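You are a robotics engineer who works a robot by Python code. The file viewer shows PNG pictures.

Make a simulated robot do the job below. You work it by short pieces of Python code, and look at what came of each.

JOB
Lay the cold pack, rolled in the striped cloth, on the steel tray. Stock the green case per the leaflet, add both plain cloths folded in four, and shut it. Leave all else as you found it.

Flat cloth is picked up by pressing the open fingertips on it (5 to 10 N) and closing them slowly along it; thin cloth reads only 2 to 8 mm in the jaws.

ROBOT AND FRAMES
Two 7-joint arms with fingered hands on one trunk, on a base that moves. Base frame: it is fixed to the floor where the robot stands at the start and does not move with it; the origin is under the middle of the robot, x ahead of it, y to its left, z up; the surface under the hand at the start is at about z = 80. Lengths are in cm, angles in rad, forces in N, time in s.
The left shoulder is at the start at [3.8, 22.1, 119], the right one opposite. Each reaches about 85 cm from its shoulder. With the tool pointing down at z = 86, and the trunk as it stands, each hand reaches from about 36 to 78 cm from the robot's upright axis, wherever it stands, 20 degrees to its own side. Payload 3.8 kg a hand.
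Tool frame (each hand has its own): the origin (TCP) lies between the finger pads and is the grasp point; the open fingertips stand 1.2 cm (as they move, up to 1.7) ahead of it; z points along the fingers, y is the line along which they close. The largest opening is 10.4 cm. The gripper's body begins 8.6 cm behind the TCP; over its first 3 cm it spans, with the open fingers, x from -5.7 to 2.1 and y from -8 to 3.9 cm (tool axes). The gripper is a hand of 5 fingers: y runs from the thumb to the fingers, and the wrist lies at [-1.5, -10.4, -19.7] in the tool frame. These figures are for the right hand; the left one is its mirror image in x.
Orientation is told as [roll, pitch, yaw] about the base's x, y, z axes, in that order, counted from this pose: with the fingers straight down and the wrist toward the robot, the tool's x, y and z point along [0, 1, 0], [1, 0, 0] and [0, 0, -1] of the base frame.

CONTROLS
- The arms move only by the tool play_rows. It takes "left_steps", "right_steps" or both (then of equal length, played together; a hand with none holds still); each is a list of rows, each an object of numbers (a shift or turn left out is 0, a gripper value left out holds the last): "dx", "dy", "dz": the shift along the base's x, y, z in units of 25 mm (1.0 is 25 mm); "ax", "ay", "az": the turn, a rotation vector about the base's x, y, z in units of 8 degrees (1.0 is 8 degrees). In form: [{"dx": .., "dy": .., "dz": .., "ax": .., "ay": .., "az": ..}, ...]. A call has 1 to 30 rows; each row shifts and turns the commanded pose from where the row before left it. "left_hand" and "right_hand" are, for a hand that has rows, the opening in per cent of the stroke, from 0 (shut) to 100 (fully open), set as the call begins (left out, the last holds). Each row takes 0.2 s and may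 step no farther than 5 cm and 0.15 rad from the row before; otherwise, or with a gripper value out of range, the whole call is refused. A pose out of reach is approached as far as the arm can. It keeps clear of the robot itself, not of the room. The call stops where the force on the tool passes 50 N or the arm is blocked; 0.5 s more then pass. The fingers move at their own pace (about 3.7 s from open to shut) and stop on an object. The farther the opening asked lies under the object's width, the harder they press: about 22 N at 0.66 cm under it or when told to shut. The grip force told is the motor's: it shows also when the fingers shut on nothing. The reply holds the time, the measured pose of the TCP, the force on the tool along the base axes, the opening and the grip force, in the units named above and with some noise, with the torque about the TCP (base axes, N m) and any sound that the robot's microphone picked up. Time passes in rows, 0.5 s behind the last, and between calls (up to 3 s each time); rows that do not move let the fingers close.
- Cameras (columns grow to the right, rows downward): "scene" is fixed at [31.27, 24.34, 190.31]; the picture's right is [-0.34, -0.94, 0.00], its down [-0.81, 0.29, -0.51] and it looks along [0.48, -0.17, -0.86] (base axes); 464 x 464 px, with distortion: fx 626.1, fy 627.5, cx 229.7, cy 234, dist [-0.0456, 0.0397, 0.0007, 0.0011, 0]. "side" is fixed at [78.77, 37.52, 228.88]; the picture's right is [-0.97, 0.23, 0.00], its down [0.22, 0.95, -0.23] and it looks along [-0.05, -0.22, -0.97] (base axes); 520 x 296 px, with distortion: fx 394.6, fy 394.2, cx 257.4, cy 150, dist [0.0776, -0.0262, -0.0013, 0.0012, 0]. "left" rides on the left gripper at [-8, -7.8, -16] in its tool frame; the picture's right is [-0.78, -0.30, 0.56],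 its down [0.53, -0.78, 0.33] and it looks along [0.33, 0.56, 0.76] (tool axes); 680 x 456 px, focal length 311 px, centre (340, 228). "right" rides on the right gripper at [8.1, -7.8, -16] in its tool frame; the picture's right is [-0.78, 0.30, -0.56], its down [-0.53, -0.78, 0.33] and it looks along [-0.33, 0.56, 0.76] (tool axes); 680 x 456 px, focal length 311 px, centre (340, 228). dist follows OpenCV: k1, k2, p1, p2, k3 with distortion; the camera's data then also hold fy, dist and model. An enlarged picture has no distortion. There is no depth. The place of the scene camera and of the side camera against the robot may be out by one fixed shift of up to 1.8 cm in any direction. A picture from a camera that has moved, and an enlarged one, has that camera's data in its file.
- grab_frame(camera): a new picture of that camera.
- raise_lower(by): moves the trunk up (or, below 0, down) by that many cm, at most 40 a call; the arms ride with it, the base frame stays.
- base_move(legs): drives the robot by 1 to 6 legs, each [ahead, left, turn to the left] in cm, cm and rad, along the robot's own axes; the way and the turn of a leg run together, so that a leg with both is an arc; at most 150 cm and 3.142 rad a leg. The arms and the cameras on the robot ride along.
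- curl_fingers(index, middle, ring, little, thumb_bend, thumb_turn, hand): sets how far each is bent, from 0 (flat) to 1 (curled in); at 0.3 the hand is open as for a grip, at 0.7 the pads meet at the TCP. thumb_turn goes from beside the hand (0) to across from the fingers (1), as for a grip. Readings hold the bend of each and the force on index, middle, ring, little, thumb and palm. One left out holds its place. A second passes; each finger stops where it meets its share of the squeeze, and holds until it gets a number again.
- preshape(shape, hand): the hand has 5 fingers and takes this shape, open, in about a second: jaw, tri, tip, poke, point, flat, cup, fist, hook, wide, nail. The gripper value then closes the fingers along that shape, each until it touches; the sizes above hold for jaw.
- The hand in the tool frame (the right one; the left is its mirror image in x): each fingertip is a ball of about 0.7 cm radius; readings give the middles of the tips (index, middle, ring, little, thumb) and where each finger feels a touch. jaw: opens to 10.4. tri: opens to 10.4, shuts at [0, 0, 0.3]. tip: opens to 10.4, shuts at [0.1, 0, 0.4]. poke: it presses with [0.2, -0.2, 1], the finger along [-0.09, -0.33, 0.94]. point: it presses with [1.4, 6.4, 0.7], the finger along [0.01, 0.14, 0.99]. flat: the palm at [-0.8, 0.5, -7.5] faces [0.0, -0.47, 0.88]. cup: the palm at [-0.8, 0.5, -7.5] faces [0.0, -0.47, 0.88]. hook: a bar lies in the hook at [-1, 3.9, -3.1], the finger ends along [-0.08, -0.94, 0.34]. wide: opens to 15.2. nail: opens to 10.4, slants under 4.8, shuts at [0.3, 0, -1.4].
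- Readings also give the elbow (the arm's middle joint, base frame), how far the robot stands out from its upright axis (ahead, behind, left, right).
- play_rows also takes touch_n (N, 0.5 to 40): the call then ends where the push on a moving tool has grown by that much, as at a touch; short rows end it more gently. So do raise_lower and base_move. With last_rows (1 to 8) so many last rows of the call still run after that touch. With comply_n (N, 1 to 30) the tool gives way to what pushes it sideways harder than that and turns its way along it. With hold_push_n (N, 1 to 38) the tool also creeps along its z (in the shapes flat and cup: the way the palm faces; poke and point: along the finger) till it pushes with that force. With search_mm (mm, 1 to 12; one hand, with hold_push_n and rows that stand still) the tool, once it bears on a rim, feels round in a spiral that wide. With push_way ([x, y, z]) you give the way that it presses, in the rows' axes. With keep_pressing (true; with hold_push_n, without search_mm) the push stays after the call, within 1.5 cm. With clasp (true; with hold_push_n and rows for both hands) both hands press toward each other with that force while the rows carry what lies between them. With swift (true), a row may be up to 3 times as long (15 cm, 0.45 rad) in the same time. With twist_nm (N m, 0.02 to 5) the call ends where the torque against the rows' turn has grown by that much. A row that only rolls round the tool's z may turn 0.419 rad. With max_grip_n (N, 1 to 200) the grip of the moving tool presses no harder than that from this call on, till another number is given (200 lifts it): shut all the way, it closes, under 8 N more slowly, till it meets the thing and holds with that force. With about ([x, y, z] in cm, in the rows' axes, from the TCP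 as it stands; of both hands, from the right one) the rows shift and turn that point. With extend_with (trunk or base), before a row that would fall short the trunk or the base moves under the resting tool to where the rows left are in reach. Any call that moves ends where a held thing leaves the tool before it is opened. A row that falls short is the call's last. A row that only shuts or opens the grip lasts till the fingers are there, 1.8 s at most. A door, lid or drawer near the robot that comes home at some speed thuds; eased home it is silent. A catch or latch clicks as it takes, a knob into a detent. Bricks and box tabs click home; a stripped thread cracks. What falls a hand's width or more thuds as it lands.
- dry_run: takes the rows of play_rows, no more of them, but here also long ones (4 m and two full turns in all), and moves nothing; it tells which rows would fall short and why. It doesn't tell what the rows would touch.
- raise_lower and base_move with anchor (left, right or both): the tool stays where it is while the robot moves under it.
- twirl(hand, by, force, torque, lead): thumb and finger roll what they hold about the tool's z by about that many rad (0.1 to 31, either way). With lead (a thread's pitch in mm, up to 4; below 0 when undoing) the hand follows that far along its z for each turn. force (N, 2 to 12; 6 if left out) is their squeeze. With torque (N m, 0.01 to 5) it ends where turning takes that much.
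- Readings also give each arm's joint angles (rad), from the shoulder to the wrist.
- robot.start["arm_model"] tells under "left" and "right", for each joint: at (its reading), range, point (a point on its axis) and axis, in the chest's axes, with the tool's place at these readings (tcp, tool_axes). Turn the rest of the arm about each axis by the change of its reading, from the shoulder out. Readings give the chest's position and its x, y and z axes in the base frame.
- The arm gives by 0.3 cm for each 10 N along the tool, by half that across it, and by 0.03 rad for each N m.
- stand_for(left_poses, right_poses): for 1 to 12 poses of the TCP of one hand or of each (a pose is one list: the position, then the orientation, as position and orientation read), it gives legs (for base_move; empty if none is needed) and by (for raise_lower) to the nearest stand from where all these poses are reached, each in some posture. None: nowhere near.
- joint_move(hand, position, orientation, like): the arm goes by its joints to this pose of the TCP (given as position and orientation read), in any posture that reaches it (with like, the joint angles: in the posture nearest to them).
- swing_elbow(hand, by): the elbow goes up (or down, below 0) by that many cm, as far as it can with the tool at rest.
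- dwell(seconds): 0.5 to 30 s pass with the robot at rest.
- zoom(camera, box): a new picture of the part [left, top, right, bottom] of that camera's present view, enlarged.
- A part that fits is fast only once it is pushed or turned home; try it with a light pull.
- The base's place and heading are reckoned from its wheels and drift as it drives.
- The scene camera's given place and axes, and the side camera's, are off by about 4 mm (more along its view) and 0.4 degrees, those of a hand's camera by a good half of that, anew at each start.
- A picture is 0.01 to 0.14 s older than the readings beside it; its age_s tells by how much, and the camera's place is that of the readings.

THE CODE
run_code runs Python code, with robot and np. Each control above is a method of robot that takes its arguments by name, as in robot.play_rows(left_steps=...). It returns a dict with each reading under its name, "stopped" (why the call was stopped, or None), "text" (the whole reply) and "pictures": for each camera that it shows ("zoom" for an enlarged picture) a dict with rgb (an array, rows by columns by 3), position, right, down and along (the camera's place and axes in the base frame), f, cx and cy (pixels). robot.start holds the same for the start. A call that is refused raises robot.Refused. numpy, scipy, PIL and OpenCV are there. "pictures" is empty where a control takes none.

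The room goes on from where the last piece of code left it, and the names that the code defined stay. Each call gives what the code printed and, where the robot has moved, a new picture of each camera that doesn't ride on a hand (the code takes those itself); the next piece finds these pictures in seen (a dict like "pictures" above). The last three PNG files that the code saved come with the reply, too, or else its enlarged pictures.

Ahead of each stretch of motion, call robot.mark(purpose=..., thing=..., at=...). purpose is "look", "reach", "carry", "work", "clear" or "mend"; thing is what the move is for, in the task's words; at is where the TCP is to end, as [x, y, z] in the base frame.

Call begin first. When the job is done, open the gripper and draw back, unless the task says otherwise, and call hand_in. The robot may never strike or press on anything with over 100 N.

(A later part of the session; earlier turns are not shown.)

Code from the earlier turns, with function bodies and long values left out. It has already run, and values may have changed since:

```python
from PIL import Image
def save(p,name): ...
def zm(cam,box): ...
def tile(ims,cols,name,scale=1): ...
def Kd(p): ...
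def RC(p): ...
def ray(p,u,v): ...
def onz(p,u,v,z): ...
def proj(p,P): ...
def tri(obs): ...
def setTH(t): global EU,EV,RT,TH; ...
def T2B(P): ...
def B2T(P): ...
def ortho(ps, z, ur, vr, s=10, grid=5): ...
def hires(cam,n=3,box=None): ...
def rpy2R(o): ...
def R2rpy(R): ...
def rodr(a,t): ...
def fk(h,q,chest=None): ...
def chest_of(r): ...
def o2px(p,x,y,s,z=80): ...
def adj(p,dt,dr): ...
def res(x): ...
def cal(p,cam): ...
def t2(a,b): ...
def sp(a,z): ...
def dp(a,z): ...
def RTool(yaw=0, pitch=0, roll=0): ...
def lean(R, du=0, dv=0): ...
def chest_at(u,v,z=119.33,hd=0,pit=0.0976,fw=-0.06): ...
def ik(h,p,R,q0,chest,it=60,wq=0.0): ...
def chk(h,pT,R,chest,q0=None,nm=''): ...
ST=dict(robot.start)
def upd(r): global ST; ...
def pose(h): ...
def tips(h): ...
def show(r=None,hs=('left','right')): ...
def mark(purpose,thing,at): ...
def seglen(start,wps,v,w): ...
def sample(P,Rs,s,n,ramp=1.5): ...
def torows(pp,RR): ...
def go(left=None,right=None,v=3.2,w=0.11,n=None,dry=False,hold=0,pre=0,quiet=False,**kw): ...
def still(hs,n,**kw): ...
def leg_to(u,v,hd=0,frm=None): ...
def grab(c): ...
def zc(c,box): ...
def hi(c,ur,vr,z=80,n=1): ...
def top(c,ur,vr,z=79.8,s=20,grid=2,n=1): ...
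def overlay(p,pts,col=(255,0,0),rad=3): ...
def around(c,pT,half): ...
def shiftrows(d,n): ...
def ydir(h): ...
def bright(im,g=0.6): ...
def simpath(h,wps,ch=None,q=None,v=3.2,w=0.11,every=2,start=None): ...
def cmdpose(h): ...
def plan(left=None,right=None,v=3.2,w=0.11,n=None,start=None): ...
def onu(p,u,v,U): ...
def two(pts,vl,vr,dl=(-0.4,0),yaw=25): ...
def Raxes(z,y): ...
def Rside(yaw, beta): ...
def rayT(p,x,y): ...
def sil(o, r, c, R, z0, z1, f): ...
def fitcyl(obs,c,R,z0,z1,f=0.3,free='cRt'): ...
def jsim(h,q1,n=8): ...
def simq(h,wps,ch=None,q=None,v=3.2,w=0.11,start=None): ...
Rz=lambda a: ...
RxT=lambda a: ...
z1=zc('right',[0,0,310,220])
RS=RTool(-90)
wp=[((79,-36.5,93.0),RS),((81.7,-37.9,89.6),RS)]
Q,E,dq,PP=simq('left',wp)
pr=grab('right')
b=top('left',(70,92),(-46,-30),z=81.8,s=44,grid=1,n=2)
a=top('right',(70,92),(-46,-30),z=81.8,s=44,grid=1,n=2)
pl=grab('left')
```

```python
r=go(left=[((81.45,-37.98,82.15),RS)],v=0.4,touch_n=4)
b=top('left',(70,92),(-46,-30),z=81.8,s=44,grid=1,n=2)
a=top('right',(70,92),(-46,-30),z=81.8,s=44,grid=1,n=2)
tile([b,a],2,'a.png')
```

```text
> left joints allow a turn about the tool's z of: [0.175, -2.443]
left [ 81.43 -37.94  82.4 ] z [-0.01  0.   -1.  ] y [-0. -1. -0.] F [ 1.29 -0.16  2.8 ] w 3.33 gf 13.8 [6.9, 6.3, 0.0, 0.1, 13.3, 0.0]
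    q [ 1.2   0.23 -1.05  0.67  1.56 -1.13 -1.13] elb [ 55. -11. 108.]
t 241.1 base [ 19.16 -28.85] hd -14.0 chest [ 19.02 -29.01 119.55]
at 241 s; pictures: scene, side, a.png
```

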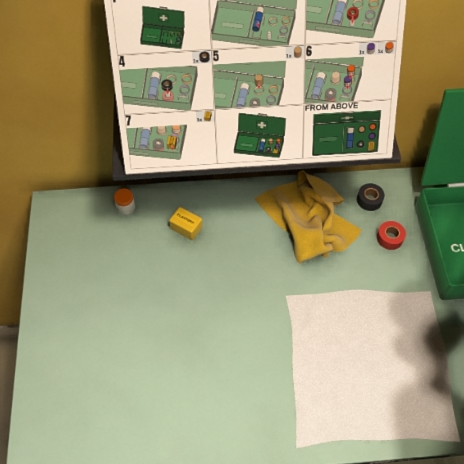

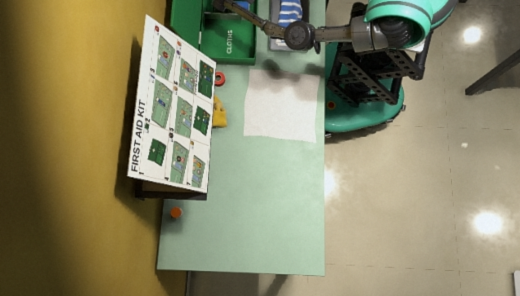

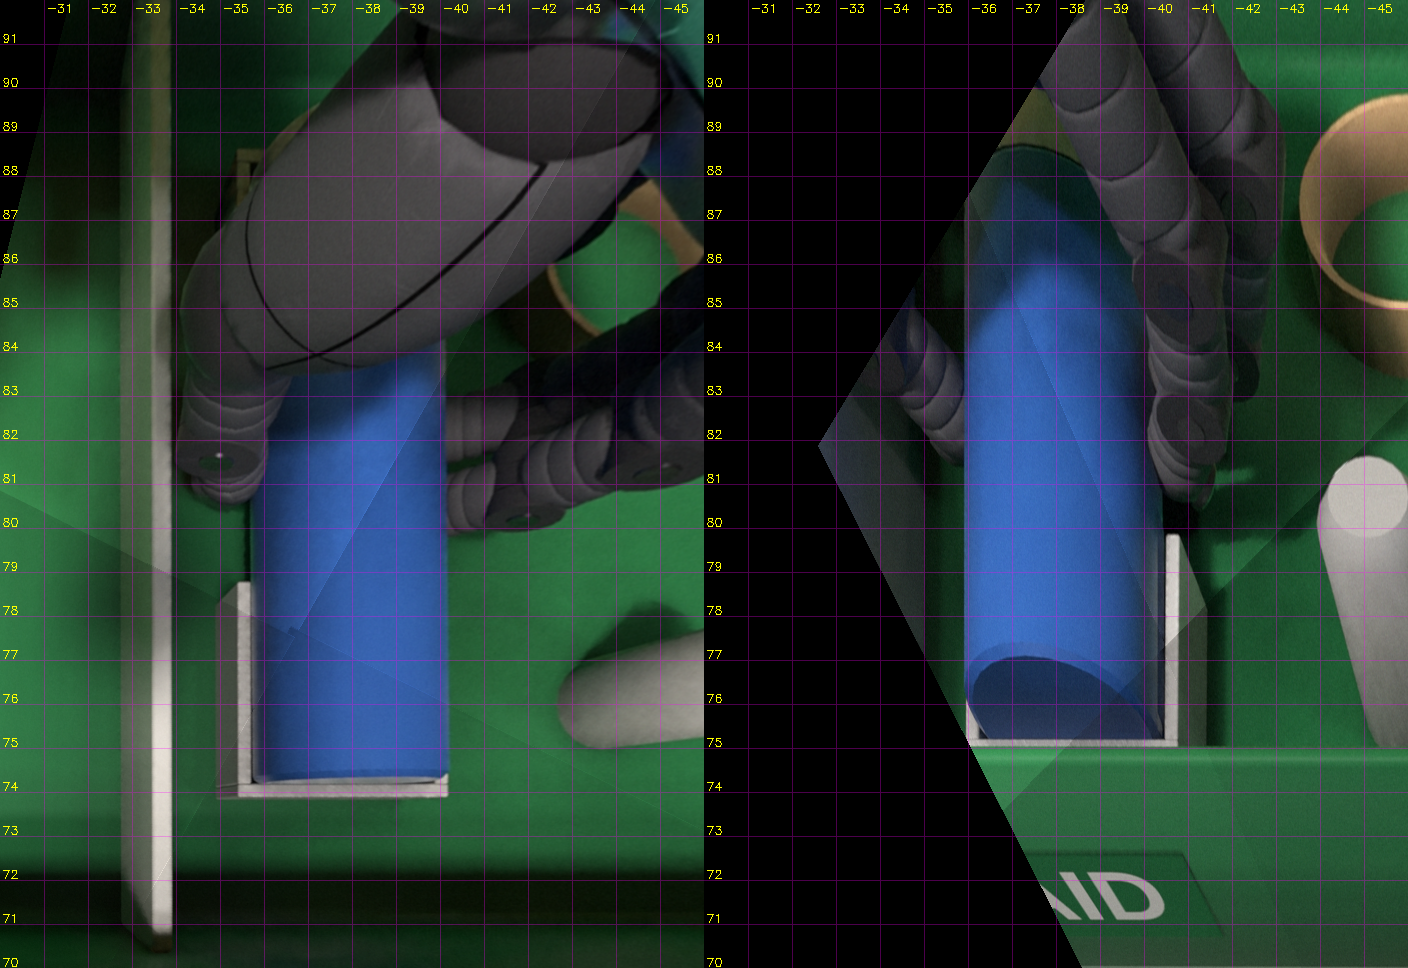

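```python
print(np.array(ST['left_fingertips'])); print(ST['left_bend'])
print(np.array(ST['right_fingertips'])); print(ST['right_bend'])
for yw in [-30,-15,0,15]:
    wp=[((81.4,-37.9,88.5),RS),((81,-33,93),RTool(-80)),((83,-12,93),RTool(yw-8)),((85.3,-5.9,88),RTool(yw)),((85.3,-5.9,81.7),RTool(yw))]
    Q,E,dq,PP=simq('left',wp); print(yw,Q[-1],round(E,2),round(dq,2),'elb',PP[-1][3].round(),'wr',PP[-1][5].round())
for yw in [0,15,25]:
    chk('left',(95,-3.6,81.7),RTool(yw),chest_of(ST),Q[-1],'black %d'%yw)
    chk('left',(95,-3.6,81.7),RTool(yw,10),chest_of(ST),Q[-1],'black %d p10'%yw)
for yw in [-45,-65,-90]:
    chk('left',(76.3,-45.1,82),RTool(yw),chest_of(ST),Q[-1],'peg %d'%yw)
```

```text
[[-0.75  2.2   0.32]
 [ 0.87  2.11  0.37]
 [ 2.49 -0.42 -6.5 ]
 [ 3.66 -0.58 -7.14]
 [ 0.04 -2.72  0.3 ]]
[0.58, 0.59, 1.0, 1.0, 0.55, 1.0]
[[ 0.9   2.18  0.37]
 [-0.8   2.12  0.27]
 [-2.46 -0.32 -6.65]
 [-3.74 -0.61 -7.02]
 [ 0.11 -2.65  0.16]]
[0.58, 0.59, 1.0, 1.0, 0.56, 1.0]
-30 [ 0.9   1.05 -0.99  1.32  1.33 -0.73 -0.13] 0.0 0.18 elb [ 47.  12. 109.] wr [ 77.   1. 101.]
-15 [ 0.9   1.07 -1.04  1.41  1.02 -0.75  0.39] 0.0 0.18 elb [ 47.  12. 109.] wr [ 76.  -2. 101.]
0 [ 0.91  1.05 -1.06  1.47  0.77 -0.88  0.81] 0.0 0.18 elb [ 47.  11. 109.] wr [ 75.  -4. 101.]
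15 [ 0.93  0.99 -1.07  1.48  0.62 -1.05  1.13] 0.0 0.18 elb [ 48.  10. 108.] wr [ 75.  -7. 101.]
black 0 left [95.  -3.6 81.7] err 0.0 0.00 q [ 1.07  0.7  -0.91  0.8   0.89 -0.81  0.32] margin 0.77 j4 elb [ 53.   3. 107.] wr [ 85.  -2. 101.]
black 0 p10 left [95.  -3.6 81.7] err 0.0 0.00 q [ 0.94  0.8  -0.91  1.02  0.7  -0.65  0.57] margin 0.99 j4 elb [ 50.   6. 106.] wr [81. -2. 99.]
black 15 left [95.  -3.6 81.7] err 0.0 0.00 q [ 1.08  0.67 -0.94  0.83  0.67 -0.91  0.73] margin 0.79 j4 elb [ 53.   2. 107.] wr [ 85.  -5. 101.]
black 15 p10 left [95.  -3.6 81.7] err 0.0 0.00 q [ 0.95  0.74 -0.9   1.04  0.42 -0.84  0.96] margin 1.00 j4 elb [ 51.   4. 105.] wr [81. -6. 99.]
black 25 left [95.  -3.6 81.7] err 0.0 0.00 q [ 1.1   0.63 -0.96  0.8   0.56 -0.99  0.94] margin 0.77 j4 elb [ 53.   1. 107.] wr [ 85.  -7. 101.]
black 25 p10 left [95.  -3.6 81.7] err 0.0 0.00 q [ 0.97  0.68 -0.9   1.    0.3  -0.97  1.14] margin 0.97 j4 elb [ 51.   3. 105.] wr [82. -8. 99.]
peg -45 left [ 76.3 -45.1  82. ] err 0.0 0.00 q [ 1.06  0.3  -1.18  1.28  0.73 -0.96  0.4 ] margin 0.71 j2 elb [ 53.  -8. 104.] wr [ 70. -37. 102.]
peg -65 left [ 76.3 -45.1  82. ] err 0.0 0.00 q [ 1.07  0.29 -1.14  1.17  1.07 -0.91 -0.17] margin 0.69 j2 elb [ 53.  -9. 104.] wr [ 73. -35. 102.]
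peg -90 left [ 76.3 -45.1  82. ] err 0.0 0.00 q [ 1.13  0.18 -1.06  0.87  1.4  -1.06 -0.89] margin 0.58 j2 elb [ 54. -12. 105.] wr [ 78. -35. 102.]
at 241 s; pictures: none, as the robot has not moved
```

```python
mark('clear','spray can',(81.4,-37.9,88.5))
r=go(left=[((81.43,-37.95,82.5),RS)],n=1,hold=3,left_hand=47,quiet=True); print(ST['left_grip_width'],ST['left_finger forces'],B2T(ST['left_contact_force']))
r=go(left=[((81.43,-38.05,87.5),RS)],v=2.0,quiet=True)
pl0=top('left',(70,92),(-46,-30),z=81.8,s=30,grid=2,n=1)
RR=RTool(-12)
mark('reach','red tape',(85.3,-5.9,81.7))
r=go(left=[((81.4,-36.5,91),RTool(-86)),((81.6,-30,93),RTool(-72)),((83.5,-13,92.5),RTool(-28)),((85.3,-6.2,88.5),RR)],left_hand=70,w=0.13)
a=top('right',(70,94),(-50,-28),z=81.8,s=30,grid=2,n=2)
b=top('left',(78,102),(-16,6),z=82.3,s=30,grid=2,n=2)
tile([pl0,a,b],3,'a.png'); pl=grab('left'); Image.fromarray(np.asarray(pl['rgb']).astype(np.uint8)).save('b.png'); print(B2T(pl['position']))
```

```text
4.62 [0.0, 0.1, 0.1, 0.0, 5.0, 0.0] [ 1.4  -5.01 -0.2 ]
  > left joints allow a turn about the tool's z of: [1.396, -2.269]
left [85.27 -6.15 88.53] z [-0.01 -0.   -1.  ] y [ 0.98 -0.21 -0.01] F [ 0.11 -0.39  0.4 ] w 7.19 gf 0.0 [0.0, 0.0, 0.0, 0.0, 0.0, 0.1]
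    q [ 1.02  1.14 -1.04  1.53  1.04 -0.9   0.47] elb [ 47.  13. 112.]
t 247.0 base [ 19.16 -28.85] hd -14.2 chest [ 19.02 -28.99 119.57]
[ 75.94 -12.24 104.58]
at 247 s; pictures: scene, side, a.png, b.png
```

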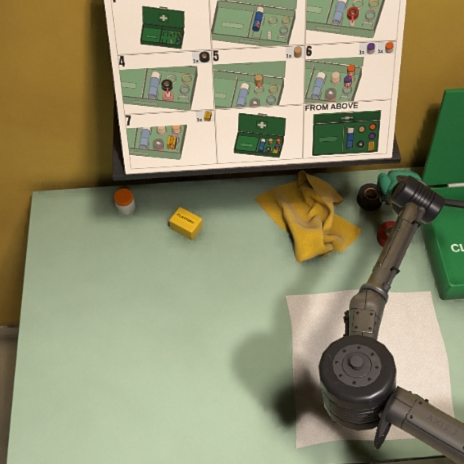

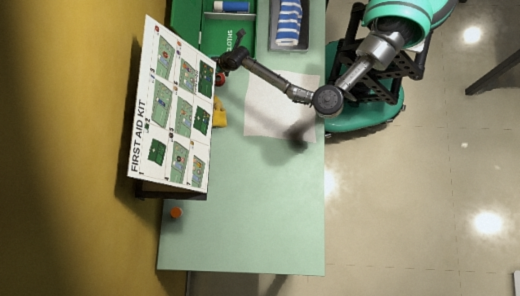

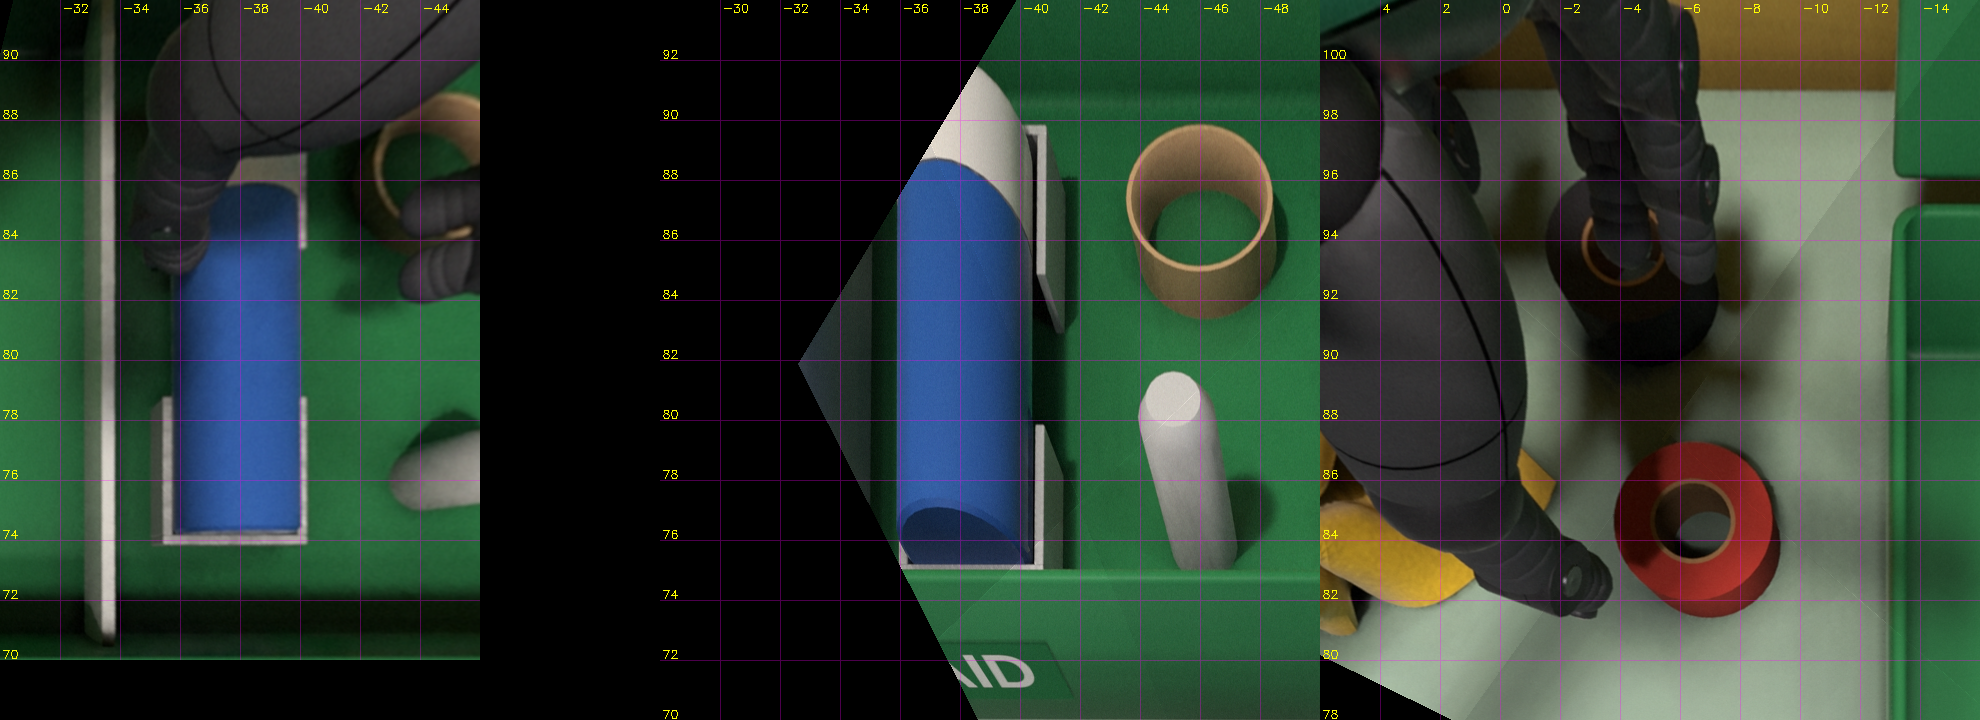

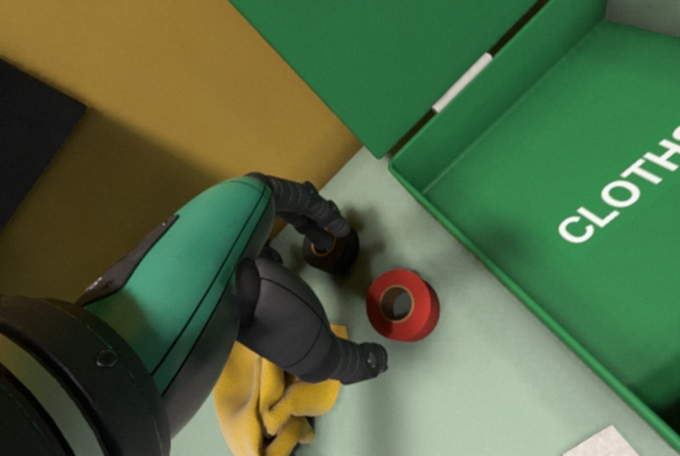

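```python
r=go(left=[((85.0,-6.4,85),RR),((85.0,-6.4,81.75),RR)],v=1.8,quiet=True)
r=still(['left'],5,left_hand=35,max_grip_n=12)
print(tips('left'))
b=top('left',(78,102),(-16,6),z=82.1,s=30,grid=2,n=2); Image.fromarray(b).save('a.png')
```

```text
> left joints allow a turn about the tool's z of: [1.222, -2.094]
left [85.03 -6.43 81.73] z [ 0.  0. -1.] y [ 0.98 -0.21  0.  ] F [ 0.08 -0.29 -0.2 ] w 4.52 gf 11.6 [6.0, 5.8, 0.0, 0.0, 11.3, 0.0]
    q [ 0.94  1.07 -1.1   1.45  0.95 -0.76  0.52] elb [ 47.  12. 110.]
t 250.7 base [ 19.16 -28.85] hd -14.2 chest [ 19.01 -28.96 119.64]
[[87.72 -7.91 81.33]
 [87.96 -6.26 81.33]
 [84.98 -3.85 88.2 ]
 [85.21 -2.68 88.68]
 [81.87 -5.78 81.43]]
at 251 s; pictures: scene, side, a.png
```

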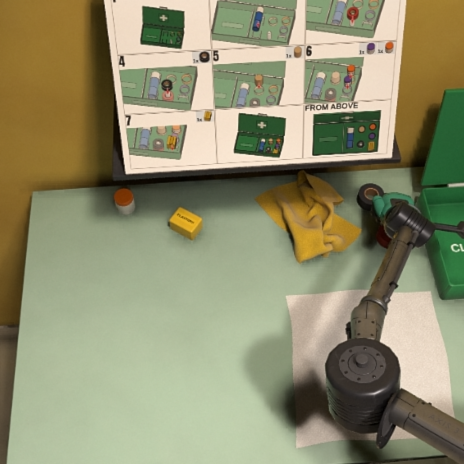

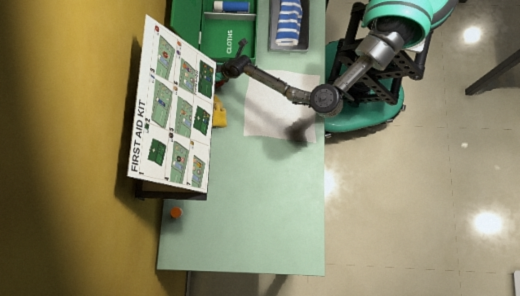

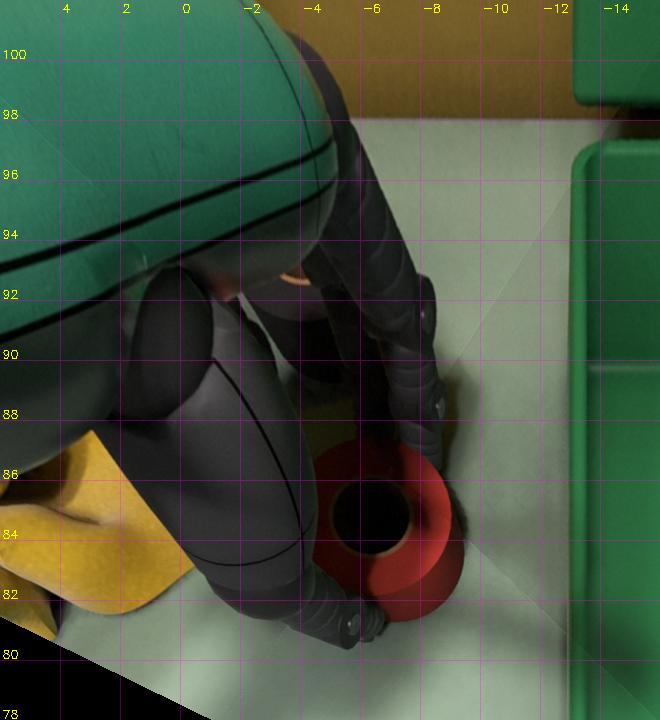

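```python
RP=RTool(-50)
mark('carry','red tape onto the peg',(76.4,-45.2,82.0))
r=go(left=[((84.8,-6.6,88),RR),((83.5,-11,91.5),RTool(-16)),((78,-37,92.5),RTool(-44)),((76.4,-45.2,91),RP)])
pl=grab('left'); print(B2T(pl['position']))
a=top('left',(70,86),(-54,-38),z=85.2,s=44,grid=1,n=2); b=top('left',(70,86),(-54,-38),z=91.4,s=44,grid=1,n=2)
tile([a,b],2,'a.png'); pr=grab('right'); tile([pl['rgb'],pr['rgb']],2,'b.png')
```

```text
> left joints allow a turn about the tool's z of: [1.222, -1.92]
left [ 76.38 -45.27  90.98] z [-0.  0. -1.] y [ 0.65 -0.76 -0.  ] F [ 0.47 -0.18 -0.3 ] w 4.56 gf 12.2 [5.7, 5.7, 0.1, 0.0, 11.5, 0.1]
    q [ 1.23  0.36 -1.2   1.39  0.93 -1.07  0.34] elb [ 55.  -7. 108.]
t 254.4 base [ 19.16 -28.85] hd -14.0 chest [ 19.02 -29.01 119.57]
[ 65.16 -44.52 106.98]
at 254 s; pictures: scene, side, a.png, b.png
```

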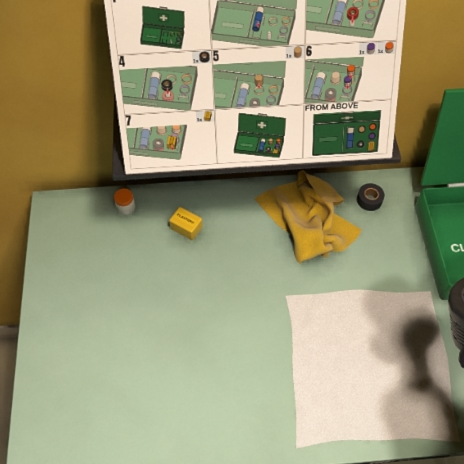

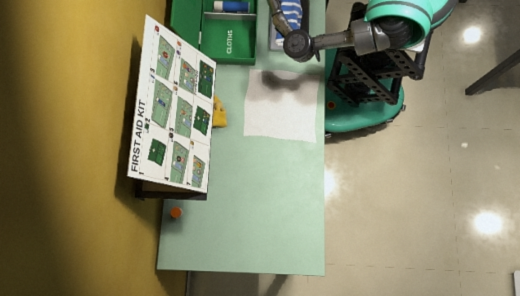

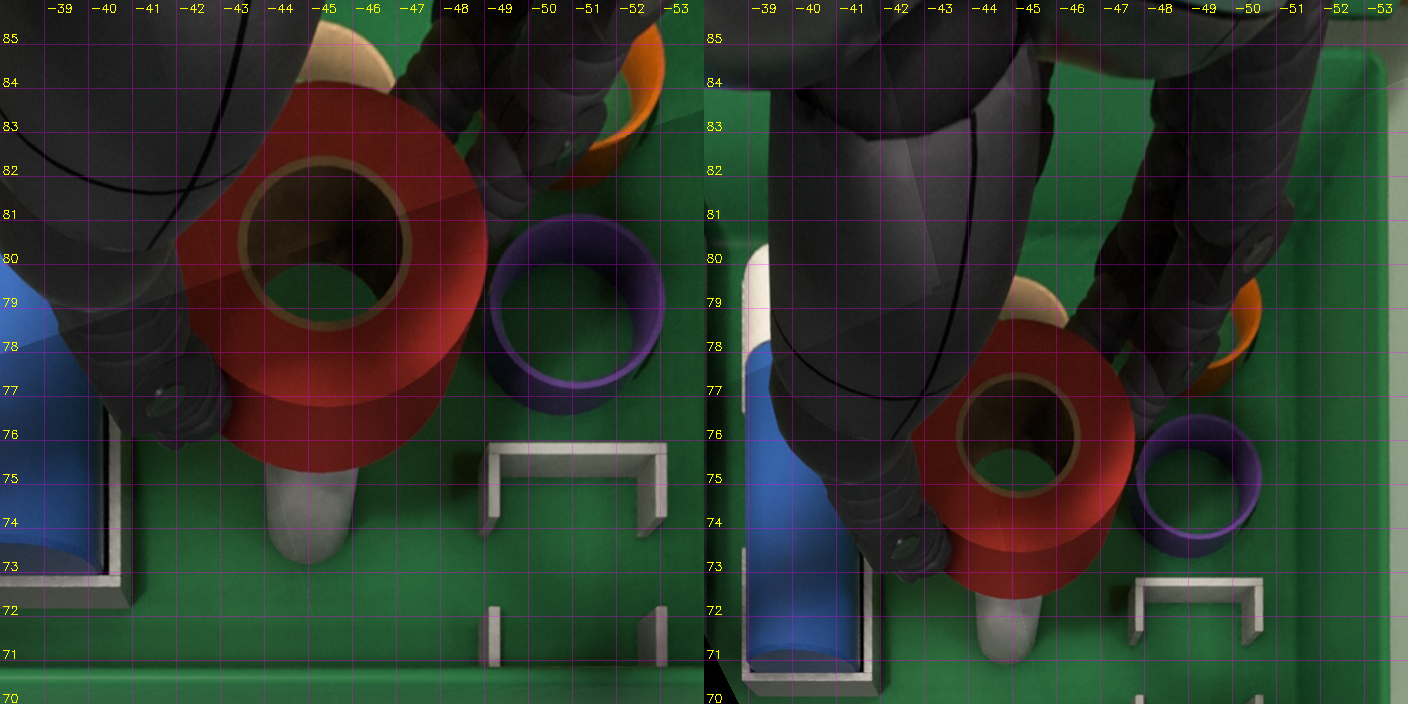

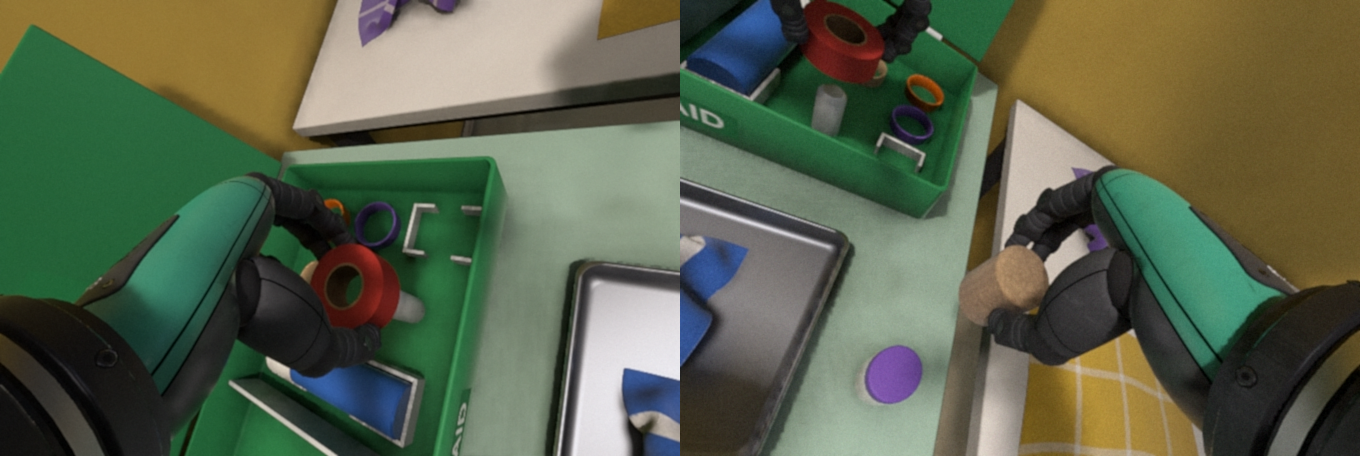

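```python
r=go(left=[((76.52,-45.2,87.8),RP)],v=1.8,quiet=True)
r=go(left=[((76.52,-45.2,81.7),RP)],v=0.5,touch_n=5)
a=top('left',(70,86),(-54,-38),z=82.5,s=44,grid=1,n=2); b=top('right',(70,86),(-54,-38),z=82.5,s=44,grid=1,n=2)
tile([a,b],2,'a.png')
```

```text
> left joints allow a turn about the tool's z of: [0.873, -1.745]
left [ 76.48 -45.18  82.13] z [-0. -0. -1.] y [ 0.64 -0.77 -0.  ] F [ 0.11 -0.39  4.6 ] w 4.57 gf 12.4 [5.7, 5.8, 0.1, 0.0, 11.7, 0.1]
    q [ 1.12  0.32 -1.26  1.25  0.88 -0.89  0.29] elb [ 54.  -8. 105.]
t 258.5 base [ 19.16 -28.85] hd -14.0 chest [ 18.95 -28.96 119.49]
at 259 s; pictures: scene, side, a.png
```

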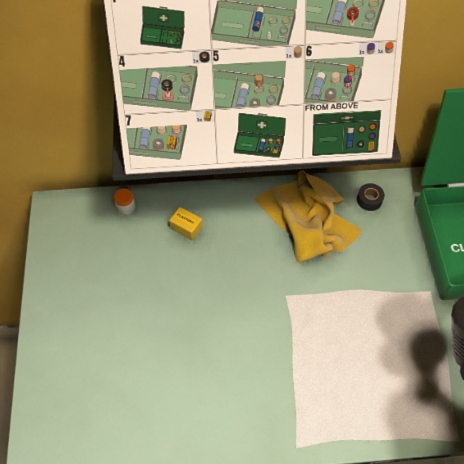

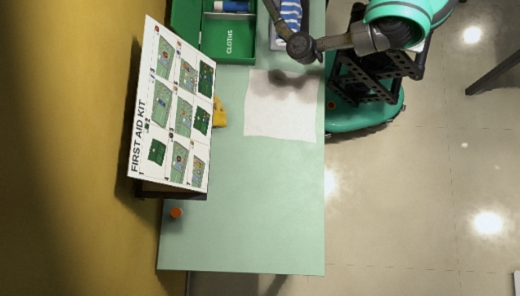

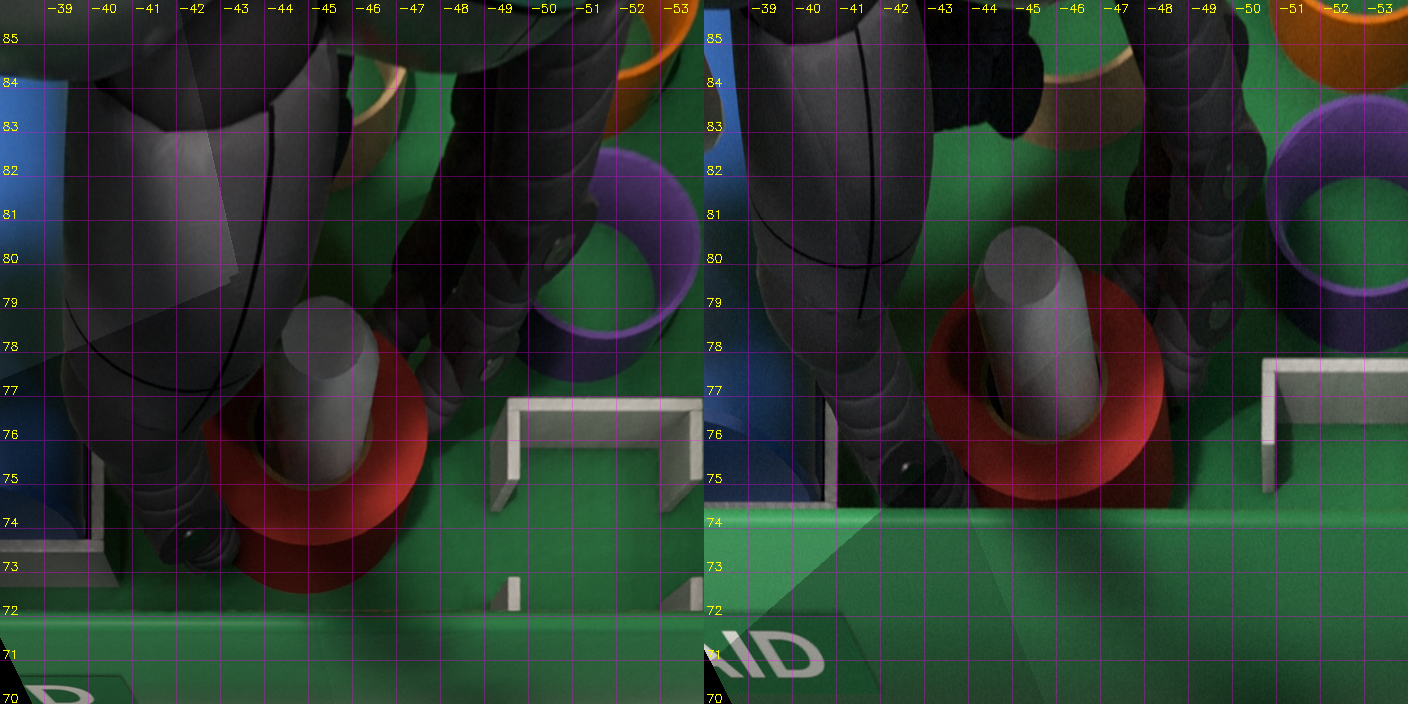

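```python
mark('clear','red tape',(76.5,-45.2,89))
r=go(left=[((76.48,-45.18,82.3),RP)],n=1,hold=2,left_hand=58,quiet=True); print(ST['left_grip_width'],ST['left_finger forces'],B2T(ST['left_contact_force']))
r=go(left=[((76.5,-45.2,87.5),RP)],v=2.2,quiet=True)
RB=RTool(22)
wp=[((76.8,-43.5,90.5),RTool(-47)),((82,-24,92.3),RTool(-12)),((87.8,-10,90.8),RTool(14)),((92.3,-5.4,87),RB),((94.0,-4.2,84.8),RB)]
Q,E,dq,PP=simq('left',wp,w=0.13); print(Q[-1],E,dq)
W=PP[:,5]; d=[np.linalg.norm([max(0,82.3-1-p[0]),max(0,-0.6-p[1]),max(0,109-p[2])]) for p in W]; print('shelf dist',min(d))
mark('reach','black tape',(94.3,-4,81.75))
r=go(left=wp,left_hand=70,w=0.13)
b=top('left',(86,102),(-12,4),z=82.1,s=44,grid=1,n=2); Image.fromarray(bright(b) if False else b).save('a.png'); pl=grab('left'); Image.fromarray(np.asarray(pl['rgb']).astype(np.uint8)).save('b.png'); print(B2T(pl['position']))
```

```text
5.81 [0.0, 0.0, 0.0, 0.0, 0.0, 0.0] [ 0.12 -0.07 -0.3 ]
[ 1.15  0.75 -1.08  0.99  0.67 -1.05  0.96] 2.0296267645527428e-05 0.1658991726828074
shelf dist 7.4555516759680165
  > left joints allow a turn about the tool's z of: [1.047, -0.698]
left [93.99 -4.19 84.83] z [-0.  0. -1.] y [ 0.93  0.38 -0.  ] F [ 0.47 -0.18  0.  ] w 7.14 gf 0.0 [0.1, 0.1, 0.1, 0.0, 0.0, 0.0]
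    q [ 1.14  0.74 -1.06  0.98  0.66 -1.05  0.96] elb [ 53.   4. 109.]
t 264.8 base [ 19.16 -28.85] hd -14.0 chest [ 19.   -28.98 119.64]
[ 89.76 -14.54 100.75]
at 265 s; pictures: scene, side, a.png, b.png
```

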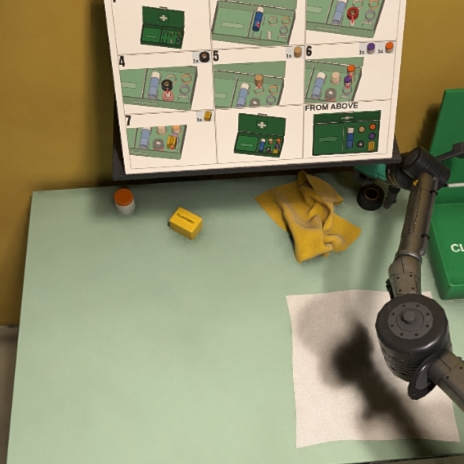

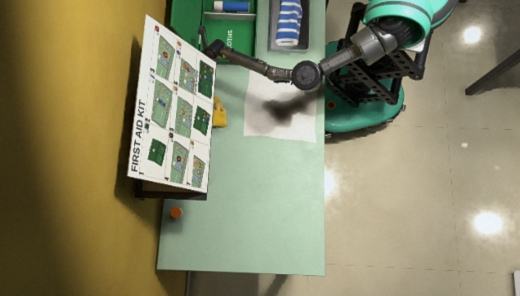

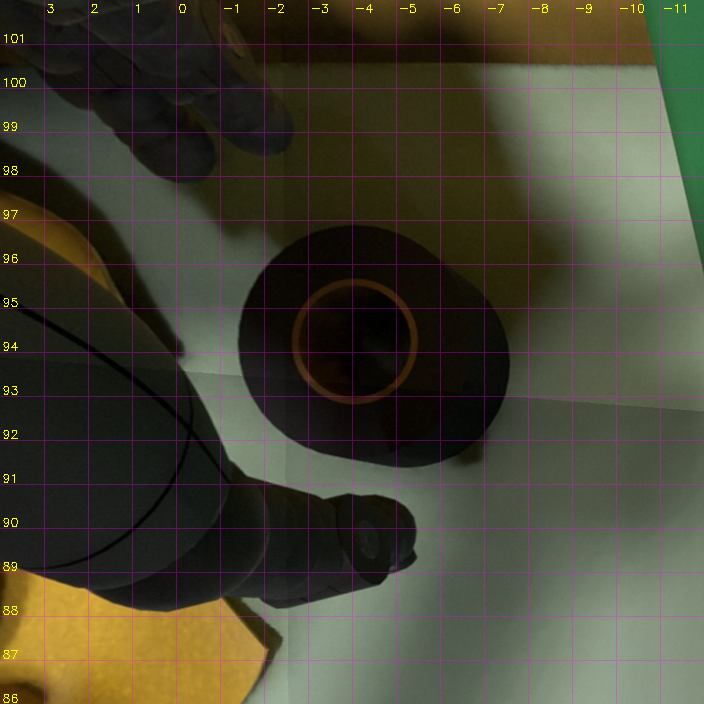

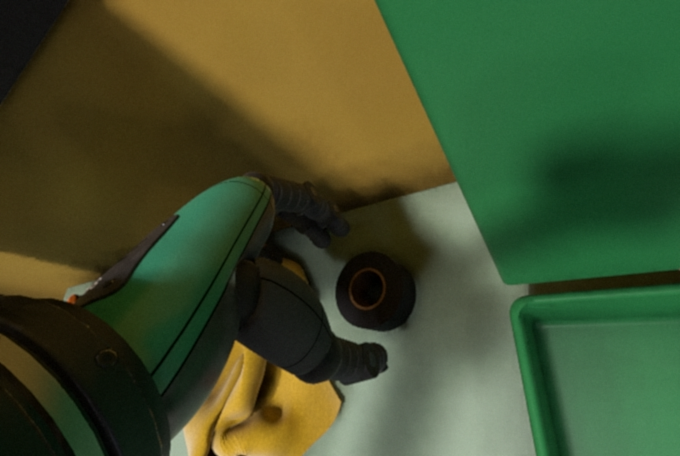

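```python
r=go(left=[((94.48,-4.0,83.5),RB),((94.48,-4.0,81.75),RB)],v=1.6,quiet=True)
r=still(['left'],5,left_hand=35,max_grip_n=12)
assert 4.2<ST['left_grip_width']<4.9
mark('carry','black tape onto the peg',(76.5,-45.2,84.6))
r=go(left=[((94.1,-4.2,84.8),RB),((92.0,-5.6,88),RB),((87.8,-10,91),RTool(14)),((82,-24,92.3),RTool(-12)),((77.2,-41,91.3),RTool(-44)),((76.5,-45.2,88.3),RP)],w=0.13)
pl=grab('left'); print(B2T(pl['position']))
a=top('left',(70,86),(-54,-38),z=82.5,s=44,grid=1,n=2); b=top('left',(70,86),(-54,-38),z=pose('left')[0][2]+0.4,s=44,grid=1,n=2)
tile([a,b],2,'a.png')
```

```text
> left joints allow a turn about the tool's z of: [0.873, -0.524]
left [94.51 -4.04 81.76] z [-0.  0. -1.] y [ 0.93  0.38 -0.  ] F [ 0.23 -0.45 -0.2 ] w 4.66 gf 12.0 [5.4, 5.7, 0.0, 0.0, 11.4, 0.0]
    q [ 1.12  0.68 -1.06  0.86  0.65 -0.97  0.94] elb [ 53.   2. 108.]
t 267.9 base [ 19.16 -28.85] hd -14.2 chest [ 19.02 -28.99 119.63]
  > left joints allow a turn about the tool's z of: [1.047, -1.745]
left [ 76.55 -45.24  88.26] z [ 0.  0. -1.] y [ 0.64 -0.77  0.  ] F [ 0.15 -0.17 -0.4 ] w 4.66 gf 12.2 [5.5, 5.8, 0.0, 0.0, 11.2, 0.1]
    q [ 1.21  0.36 -1.23  1.35  0.93 -1.01  0.32] elb [ 55.  -7. 107.]
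t 271.9 base [ 19.16 -28.85] hd -14.0 chest [ 19.05 -29.01 119.49]
[ 65.29 -44.31 104.2 ]
at 272 s; pictures: scene, side, a.png
```

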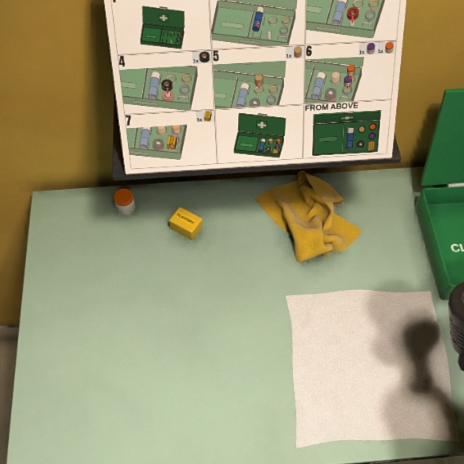

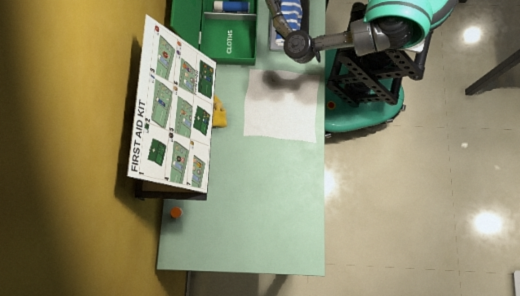

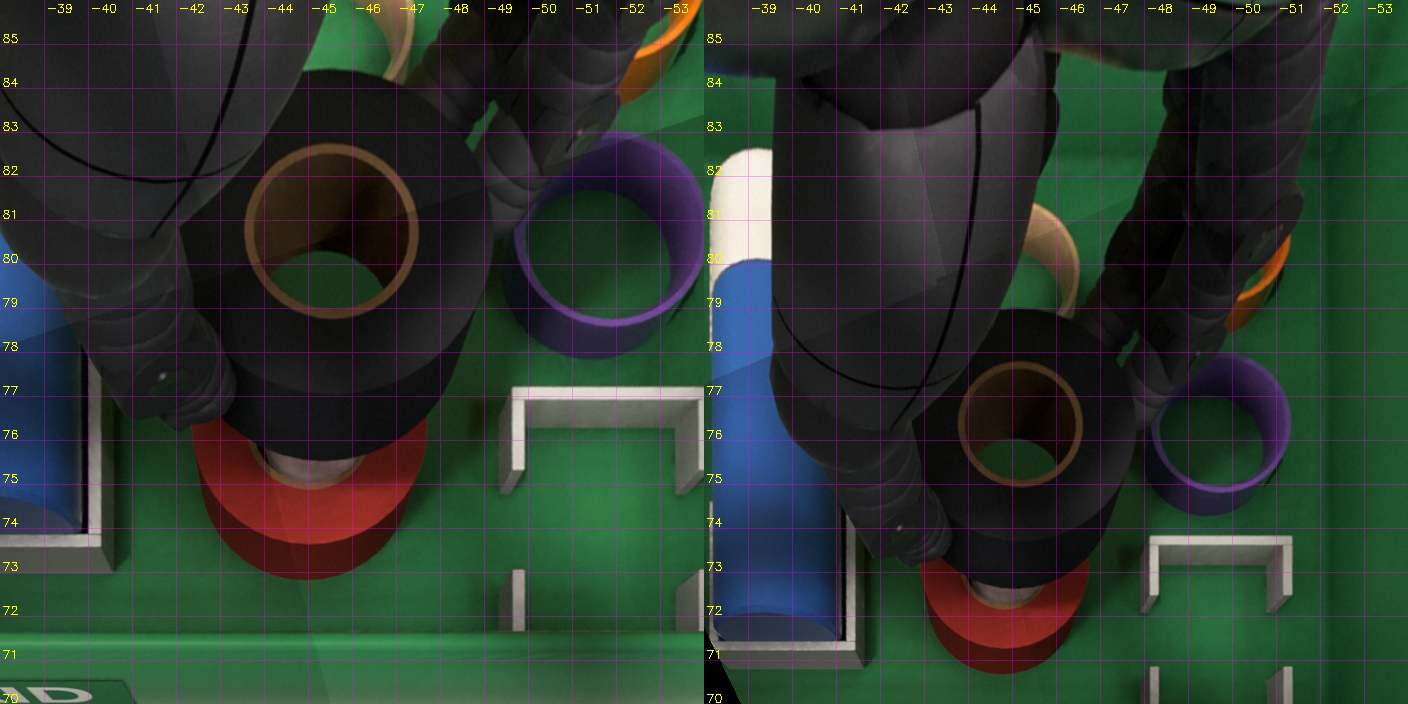

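```python
r=go(left=[((76.47,-45.12,87.0),RP),((76.47,-45.12,84.2),RP)],v=0.5,touch_n=5)
a=top('left',(70,86),(-54,-38),z=85,s=44,grid=1,n=2); b=top('right',(70,86),(-54,-38),z=85,s=44,grid=1,n=2)
tile([a,b],2,'a.png')
# right arm options for the bandage / jars
for yw in [-5,15,30]:
    for pt in [7]:
        chk('right',(87.8,-45.9,84.2),RTool(yw,pt),chest_of(ST),np.array(ST['right_joint angles']),'tan %d'%yw)
for yw in [-45,-20,0,20,45,90]:
    chk('right',(82.8,-53,83.8),RTool(yw,0),chest_of(ST),np.array(ST['right_joint angles']),'purple %d'%yw)
    chk('right',(55.5,-57,83.4),RTool(yw,0),chest_of(ST),np.array(ST['right_joint angles']),'   pick %d'%yw)
```

```text
STOPPED: stopped in row 10 (left hand): the force on the tool changed by as much as was asked; the commanded pose now lies on the row's line, as far along as the tool got
  > left joints allow a turn about the tool's z of: [1.047, -1.745]
  > stopped in row 10 (left hand): the force on the tool changed by as much as was asked; the commanded pose now lies on the row's line, as far along as the tool got
left [ 76.38 -45.15  84.63] z [ 0. -0. -1.] y [ 0.65 -0.76  0.  ] F [-0.39 -1.56  1.5 ] w 4.54 gf 11.7 [5.8, 5.8, 0.0, 0.0, 11.1, 0.1]
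    q [ 1.15  0.35 -1.25  1.31  0.88 -0.94  0.33] elb [ 54.  -8. 106.]
t 274.5 base [ 19.17 -28.85] hd -14.2 chest [ 19.03 -28.99 119.49]
tan -5 right [ 87.8 -45.9  84.2] err 0.0 0.00 q [ 1.23  0.04 -1.22  0.73  0.57 -0.81  0.7 ] margin 0.44 j2 elb [ 44. -56. 108.] wr [ 75. -46. 102.]
tan 15 right [ 87.8 -45.9  84.2] err 0.0 0.00 q [ 1.24  0.06 -1.15  0.65  0.99 -0.68  0.03] margin 0.47 j2 elb [ 44. -57. 108.] wr [ 76. -51. 102.]
tan 30 right [ 87.8 -45.9  84.2] err 0.1 0.00 q [ 1.29 -0.06 -0.97  0.34  1.32 -0.73 -0.67] margin 0.30 j4 elb [ 45. -54. 110.] wr [ 77. -54. 102.]
purple -45 right [ 82.8 -53.   83.8] err 0.0 0.00 q [ 1.24  0.1  -1.25  0.83  0.45 -1.29  1.34] margin 0.50 j2 elb [ 44. -58. 108.] wr [ 74. -47. 104.]
   pick -45 right [ 55.5 -57.   83.4] err 0.0 0.00 q [ 0.89  0.94 -1.29  2.2   0.36 -1.65  1.73] margin 0.32 j4 elb [ 26. -76. 106.] wr [ 47. -51. 103.]
purple -20 right [ 82.8 -53.   83.8] err 0.0 0.00 q [ 1.17  0.25 -1.17  1.01  0.53 -1.09  0.91] margin 0.65 j2 elb [ 42. -62. 106.] wr [ 72. -51. 104.]
   pick -20 right [ 55.5 -57.   83.4] err 0.0 0.00 q [ 0.66  1.06 -1.06  2.25  0.36 -1.31  1.28] margin 0.26 j4 elb [ 21. -77. 106.] wr [ 45. -55. 103.]
purple 0 right [ 82.8 -53.   83.8] err 0.0 0.00 q [ 1.15  0.3  -1.1   1.01  0.74 -0.94  0.44] margin 0.70 j2 elb [ 41. -64. 106.] wr [ 72. -55. 104.]
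   pick 0 right [ 55.5 -57.   83.4] err 0.0 0.00 q [ 0.6   1.16 -0.97  2.23  0.53 -1.03  0.89] margin 0.28 j4 elb [ 19. -78. 108.] wr [ 45. -59. 103.]
purple 20 right [ 82.8 -53.   83.8] err 0.0 0.00 q [ 1.16  0.29 -1.05  0.89  1.06 -0.89 -0.14] margin 0.69 j2 elb [ 41. -63. 107.] wr [ 73. -58. 104.]
   pick 20 right [ 55.5 -57.   83.4] err 0.0 0.00 q [ 0.61  1.21 -0.94  2.16  0.85 -0.82  0.38] margin 0.35 j4 elb [ 19. -79. 109.] wr [ 46. -62. 103.]
purple 45 right [ 82.8 -53.   83.8] err 0.0 0.00 q [ 1.26  0.1  -0.88  0.44  1.35 -1.03 -0.97] margin 0.40 j4 elb [ 44. -59. 109.] wr [ 76. -61. 104.]
   pick 45 right [ 55.5 -57.   83.4] err 0.0 0.00 q [ 0.64  1.17 -0.91  2.02  1.35 -0.83 -0.38] margin 0.50 j4 elb [ 20. -79. 109.] wr [ 49. -65. 103.]
purple 90 right [ 82.8 -53.   83.8] err 4.8 0.12 q [ 1.42  0.09 -1.46  0.3   2.06 -1.31 -1.74] margin 0.27 j4 elb [ 45. -58. 112.] wr [ 77. -62. 105.]
   pick 90 right [ 55.5 -57.   83.4] err 0.0 0.00 q [ 0.86  0.97 -0.99  1.7   1.75 -1.29 -1.31] margin 0.71 j6 elb [ 26. -77. 107.] wr [ 57. -67. 103.]
at 275 s; pictures: scene, side, a.png
```

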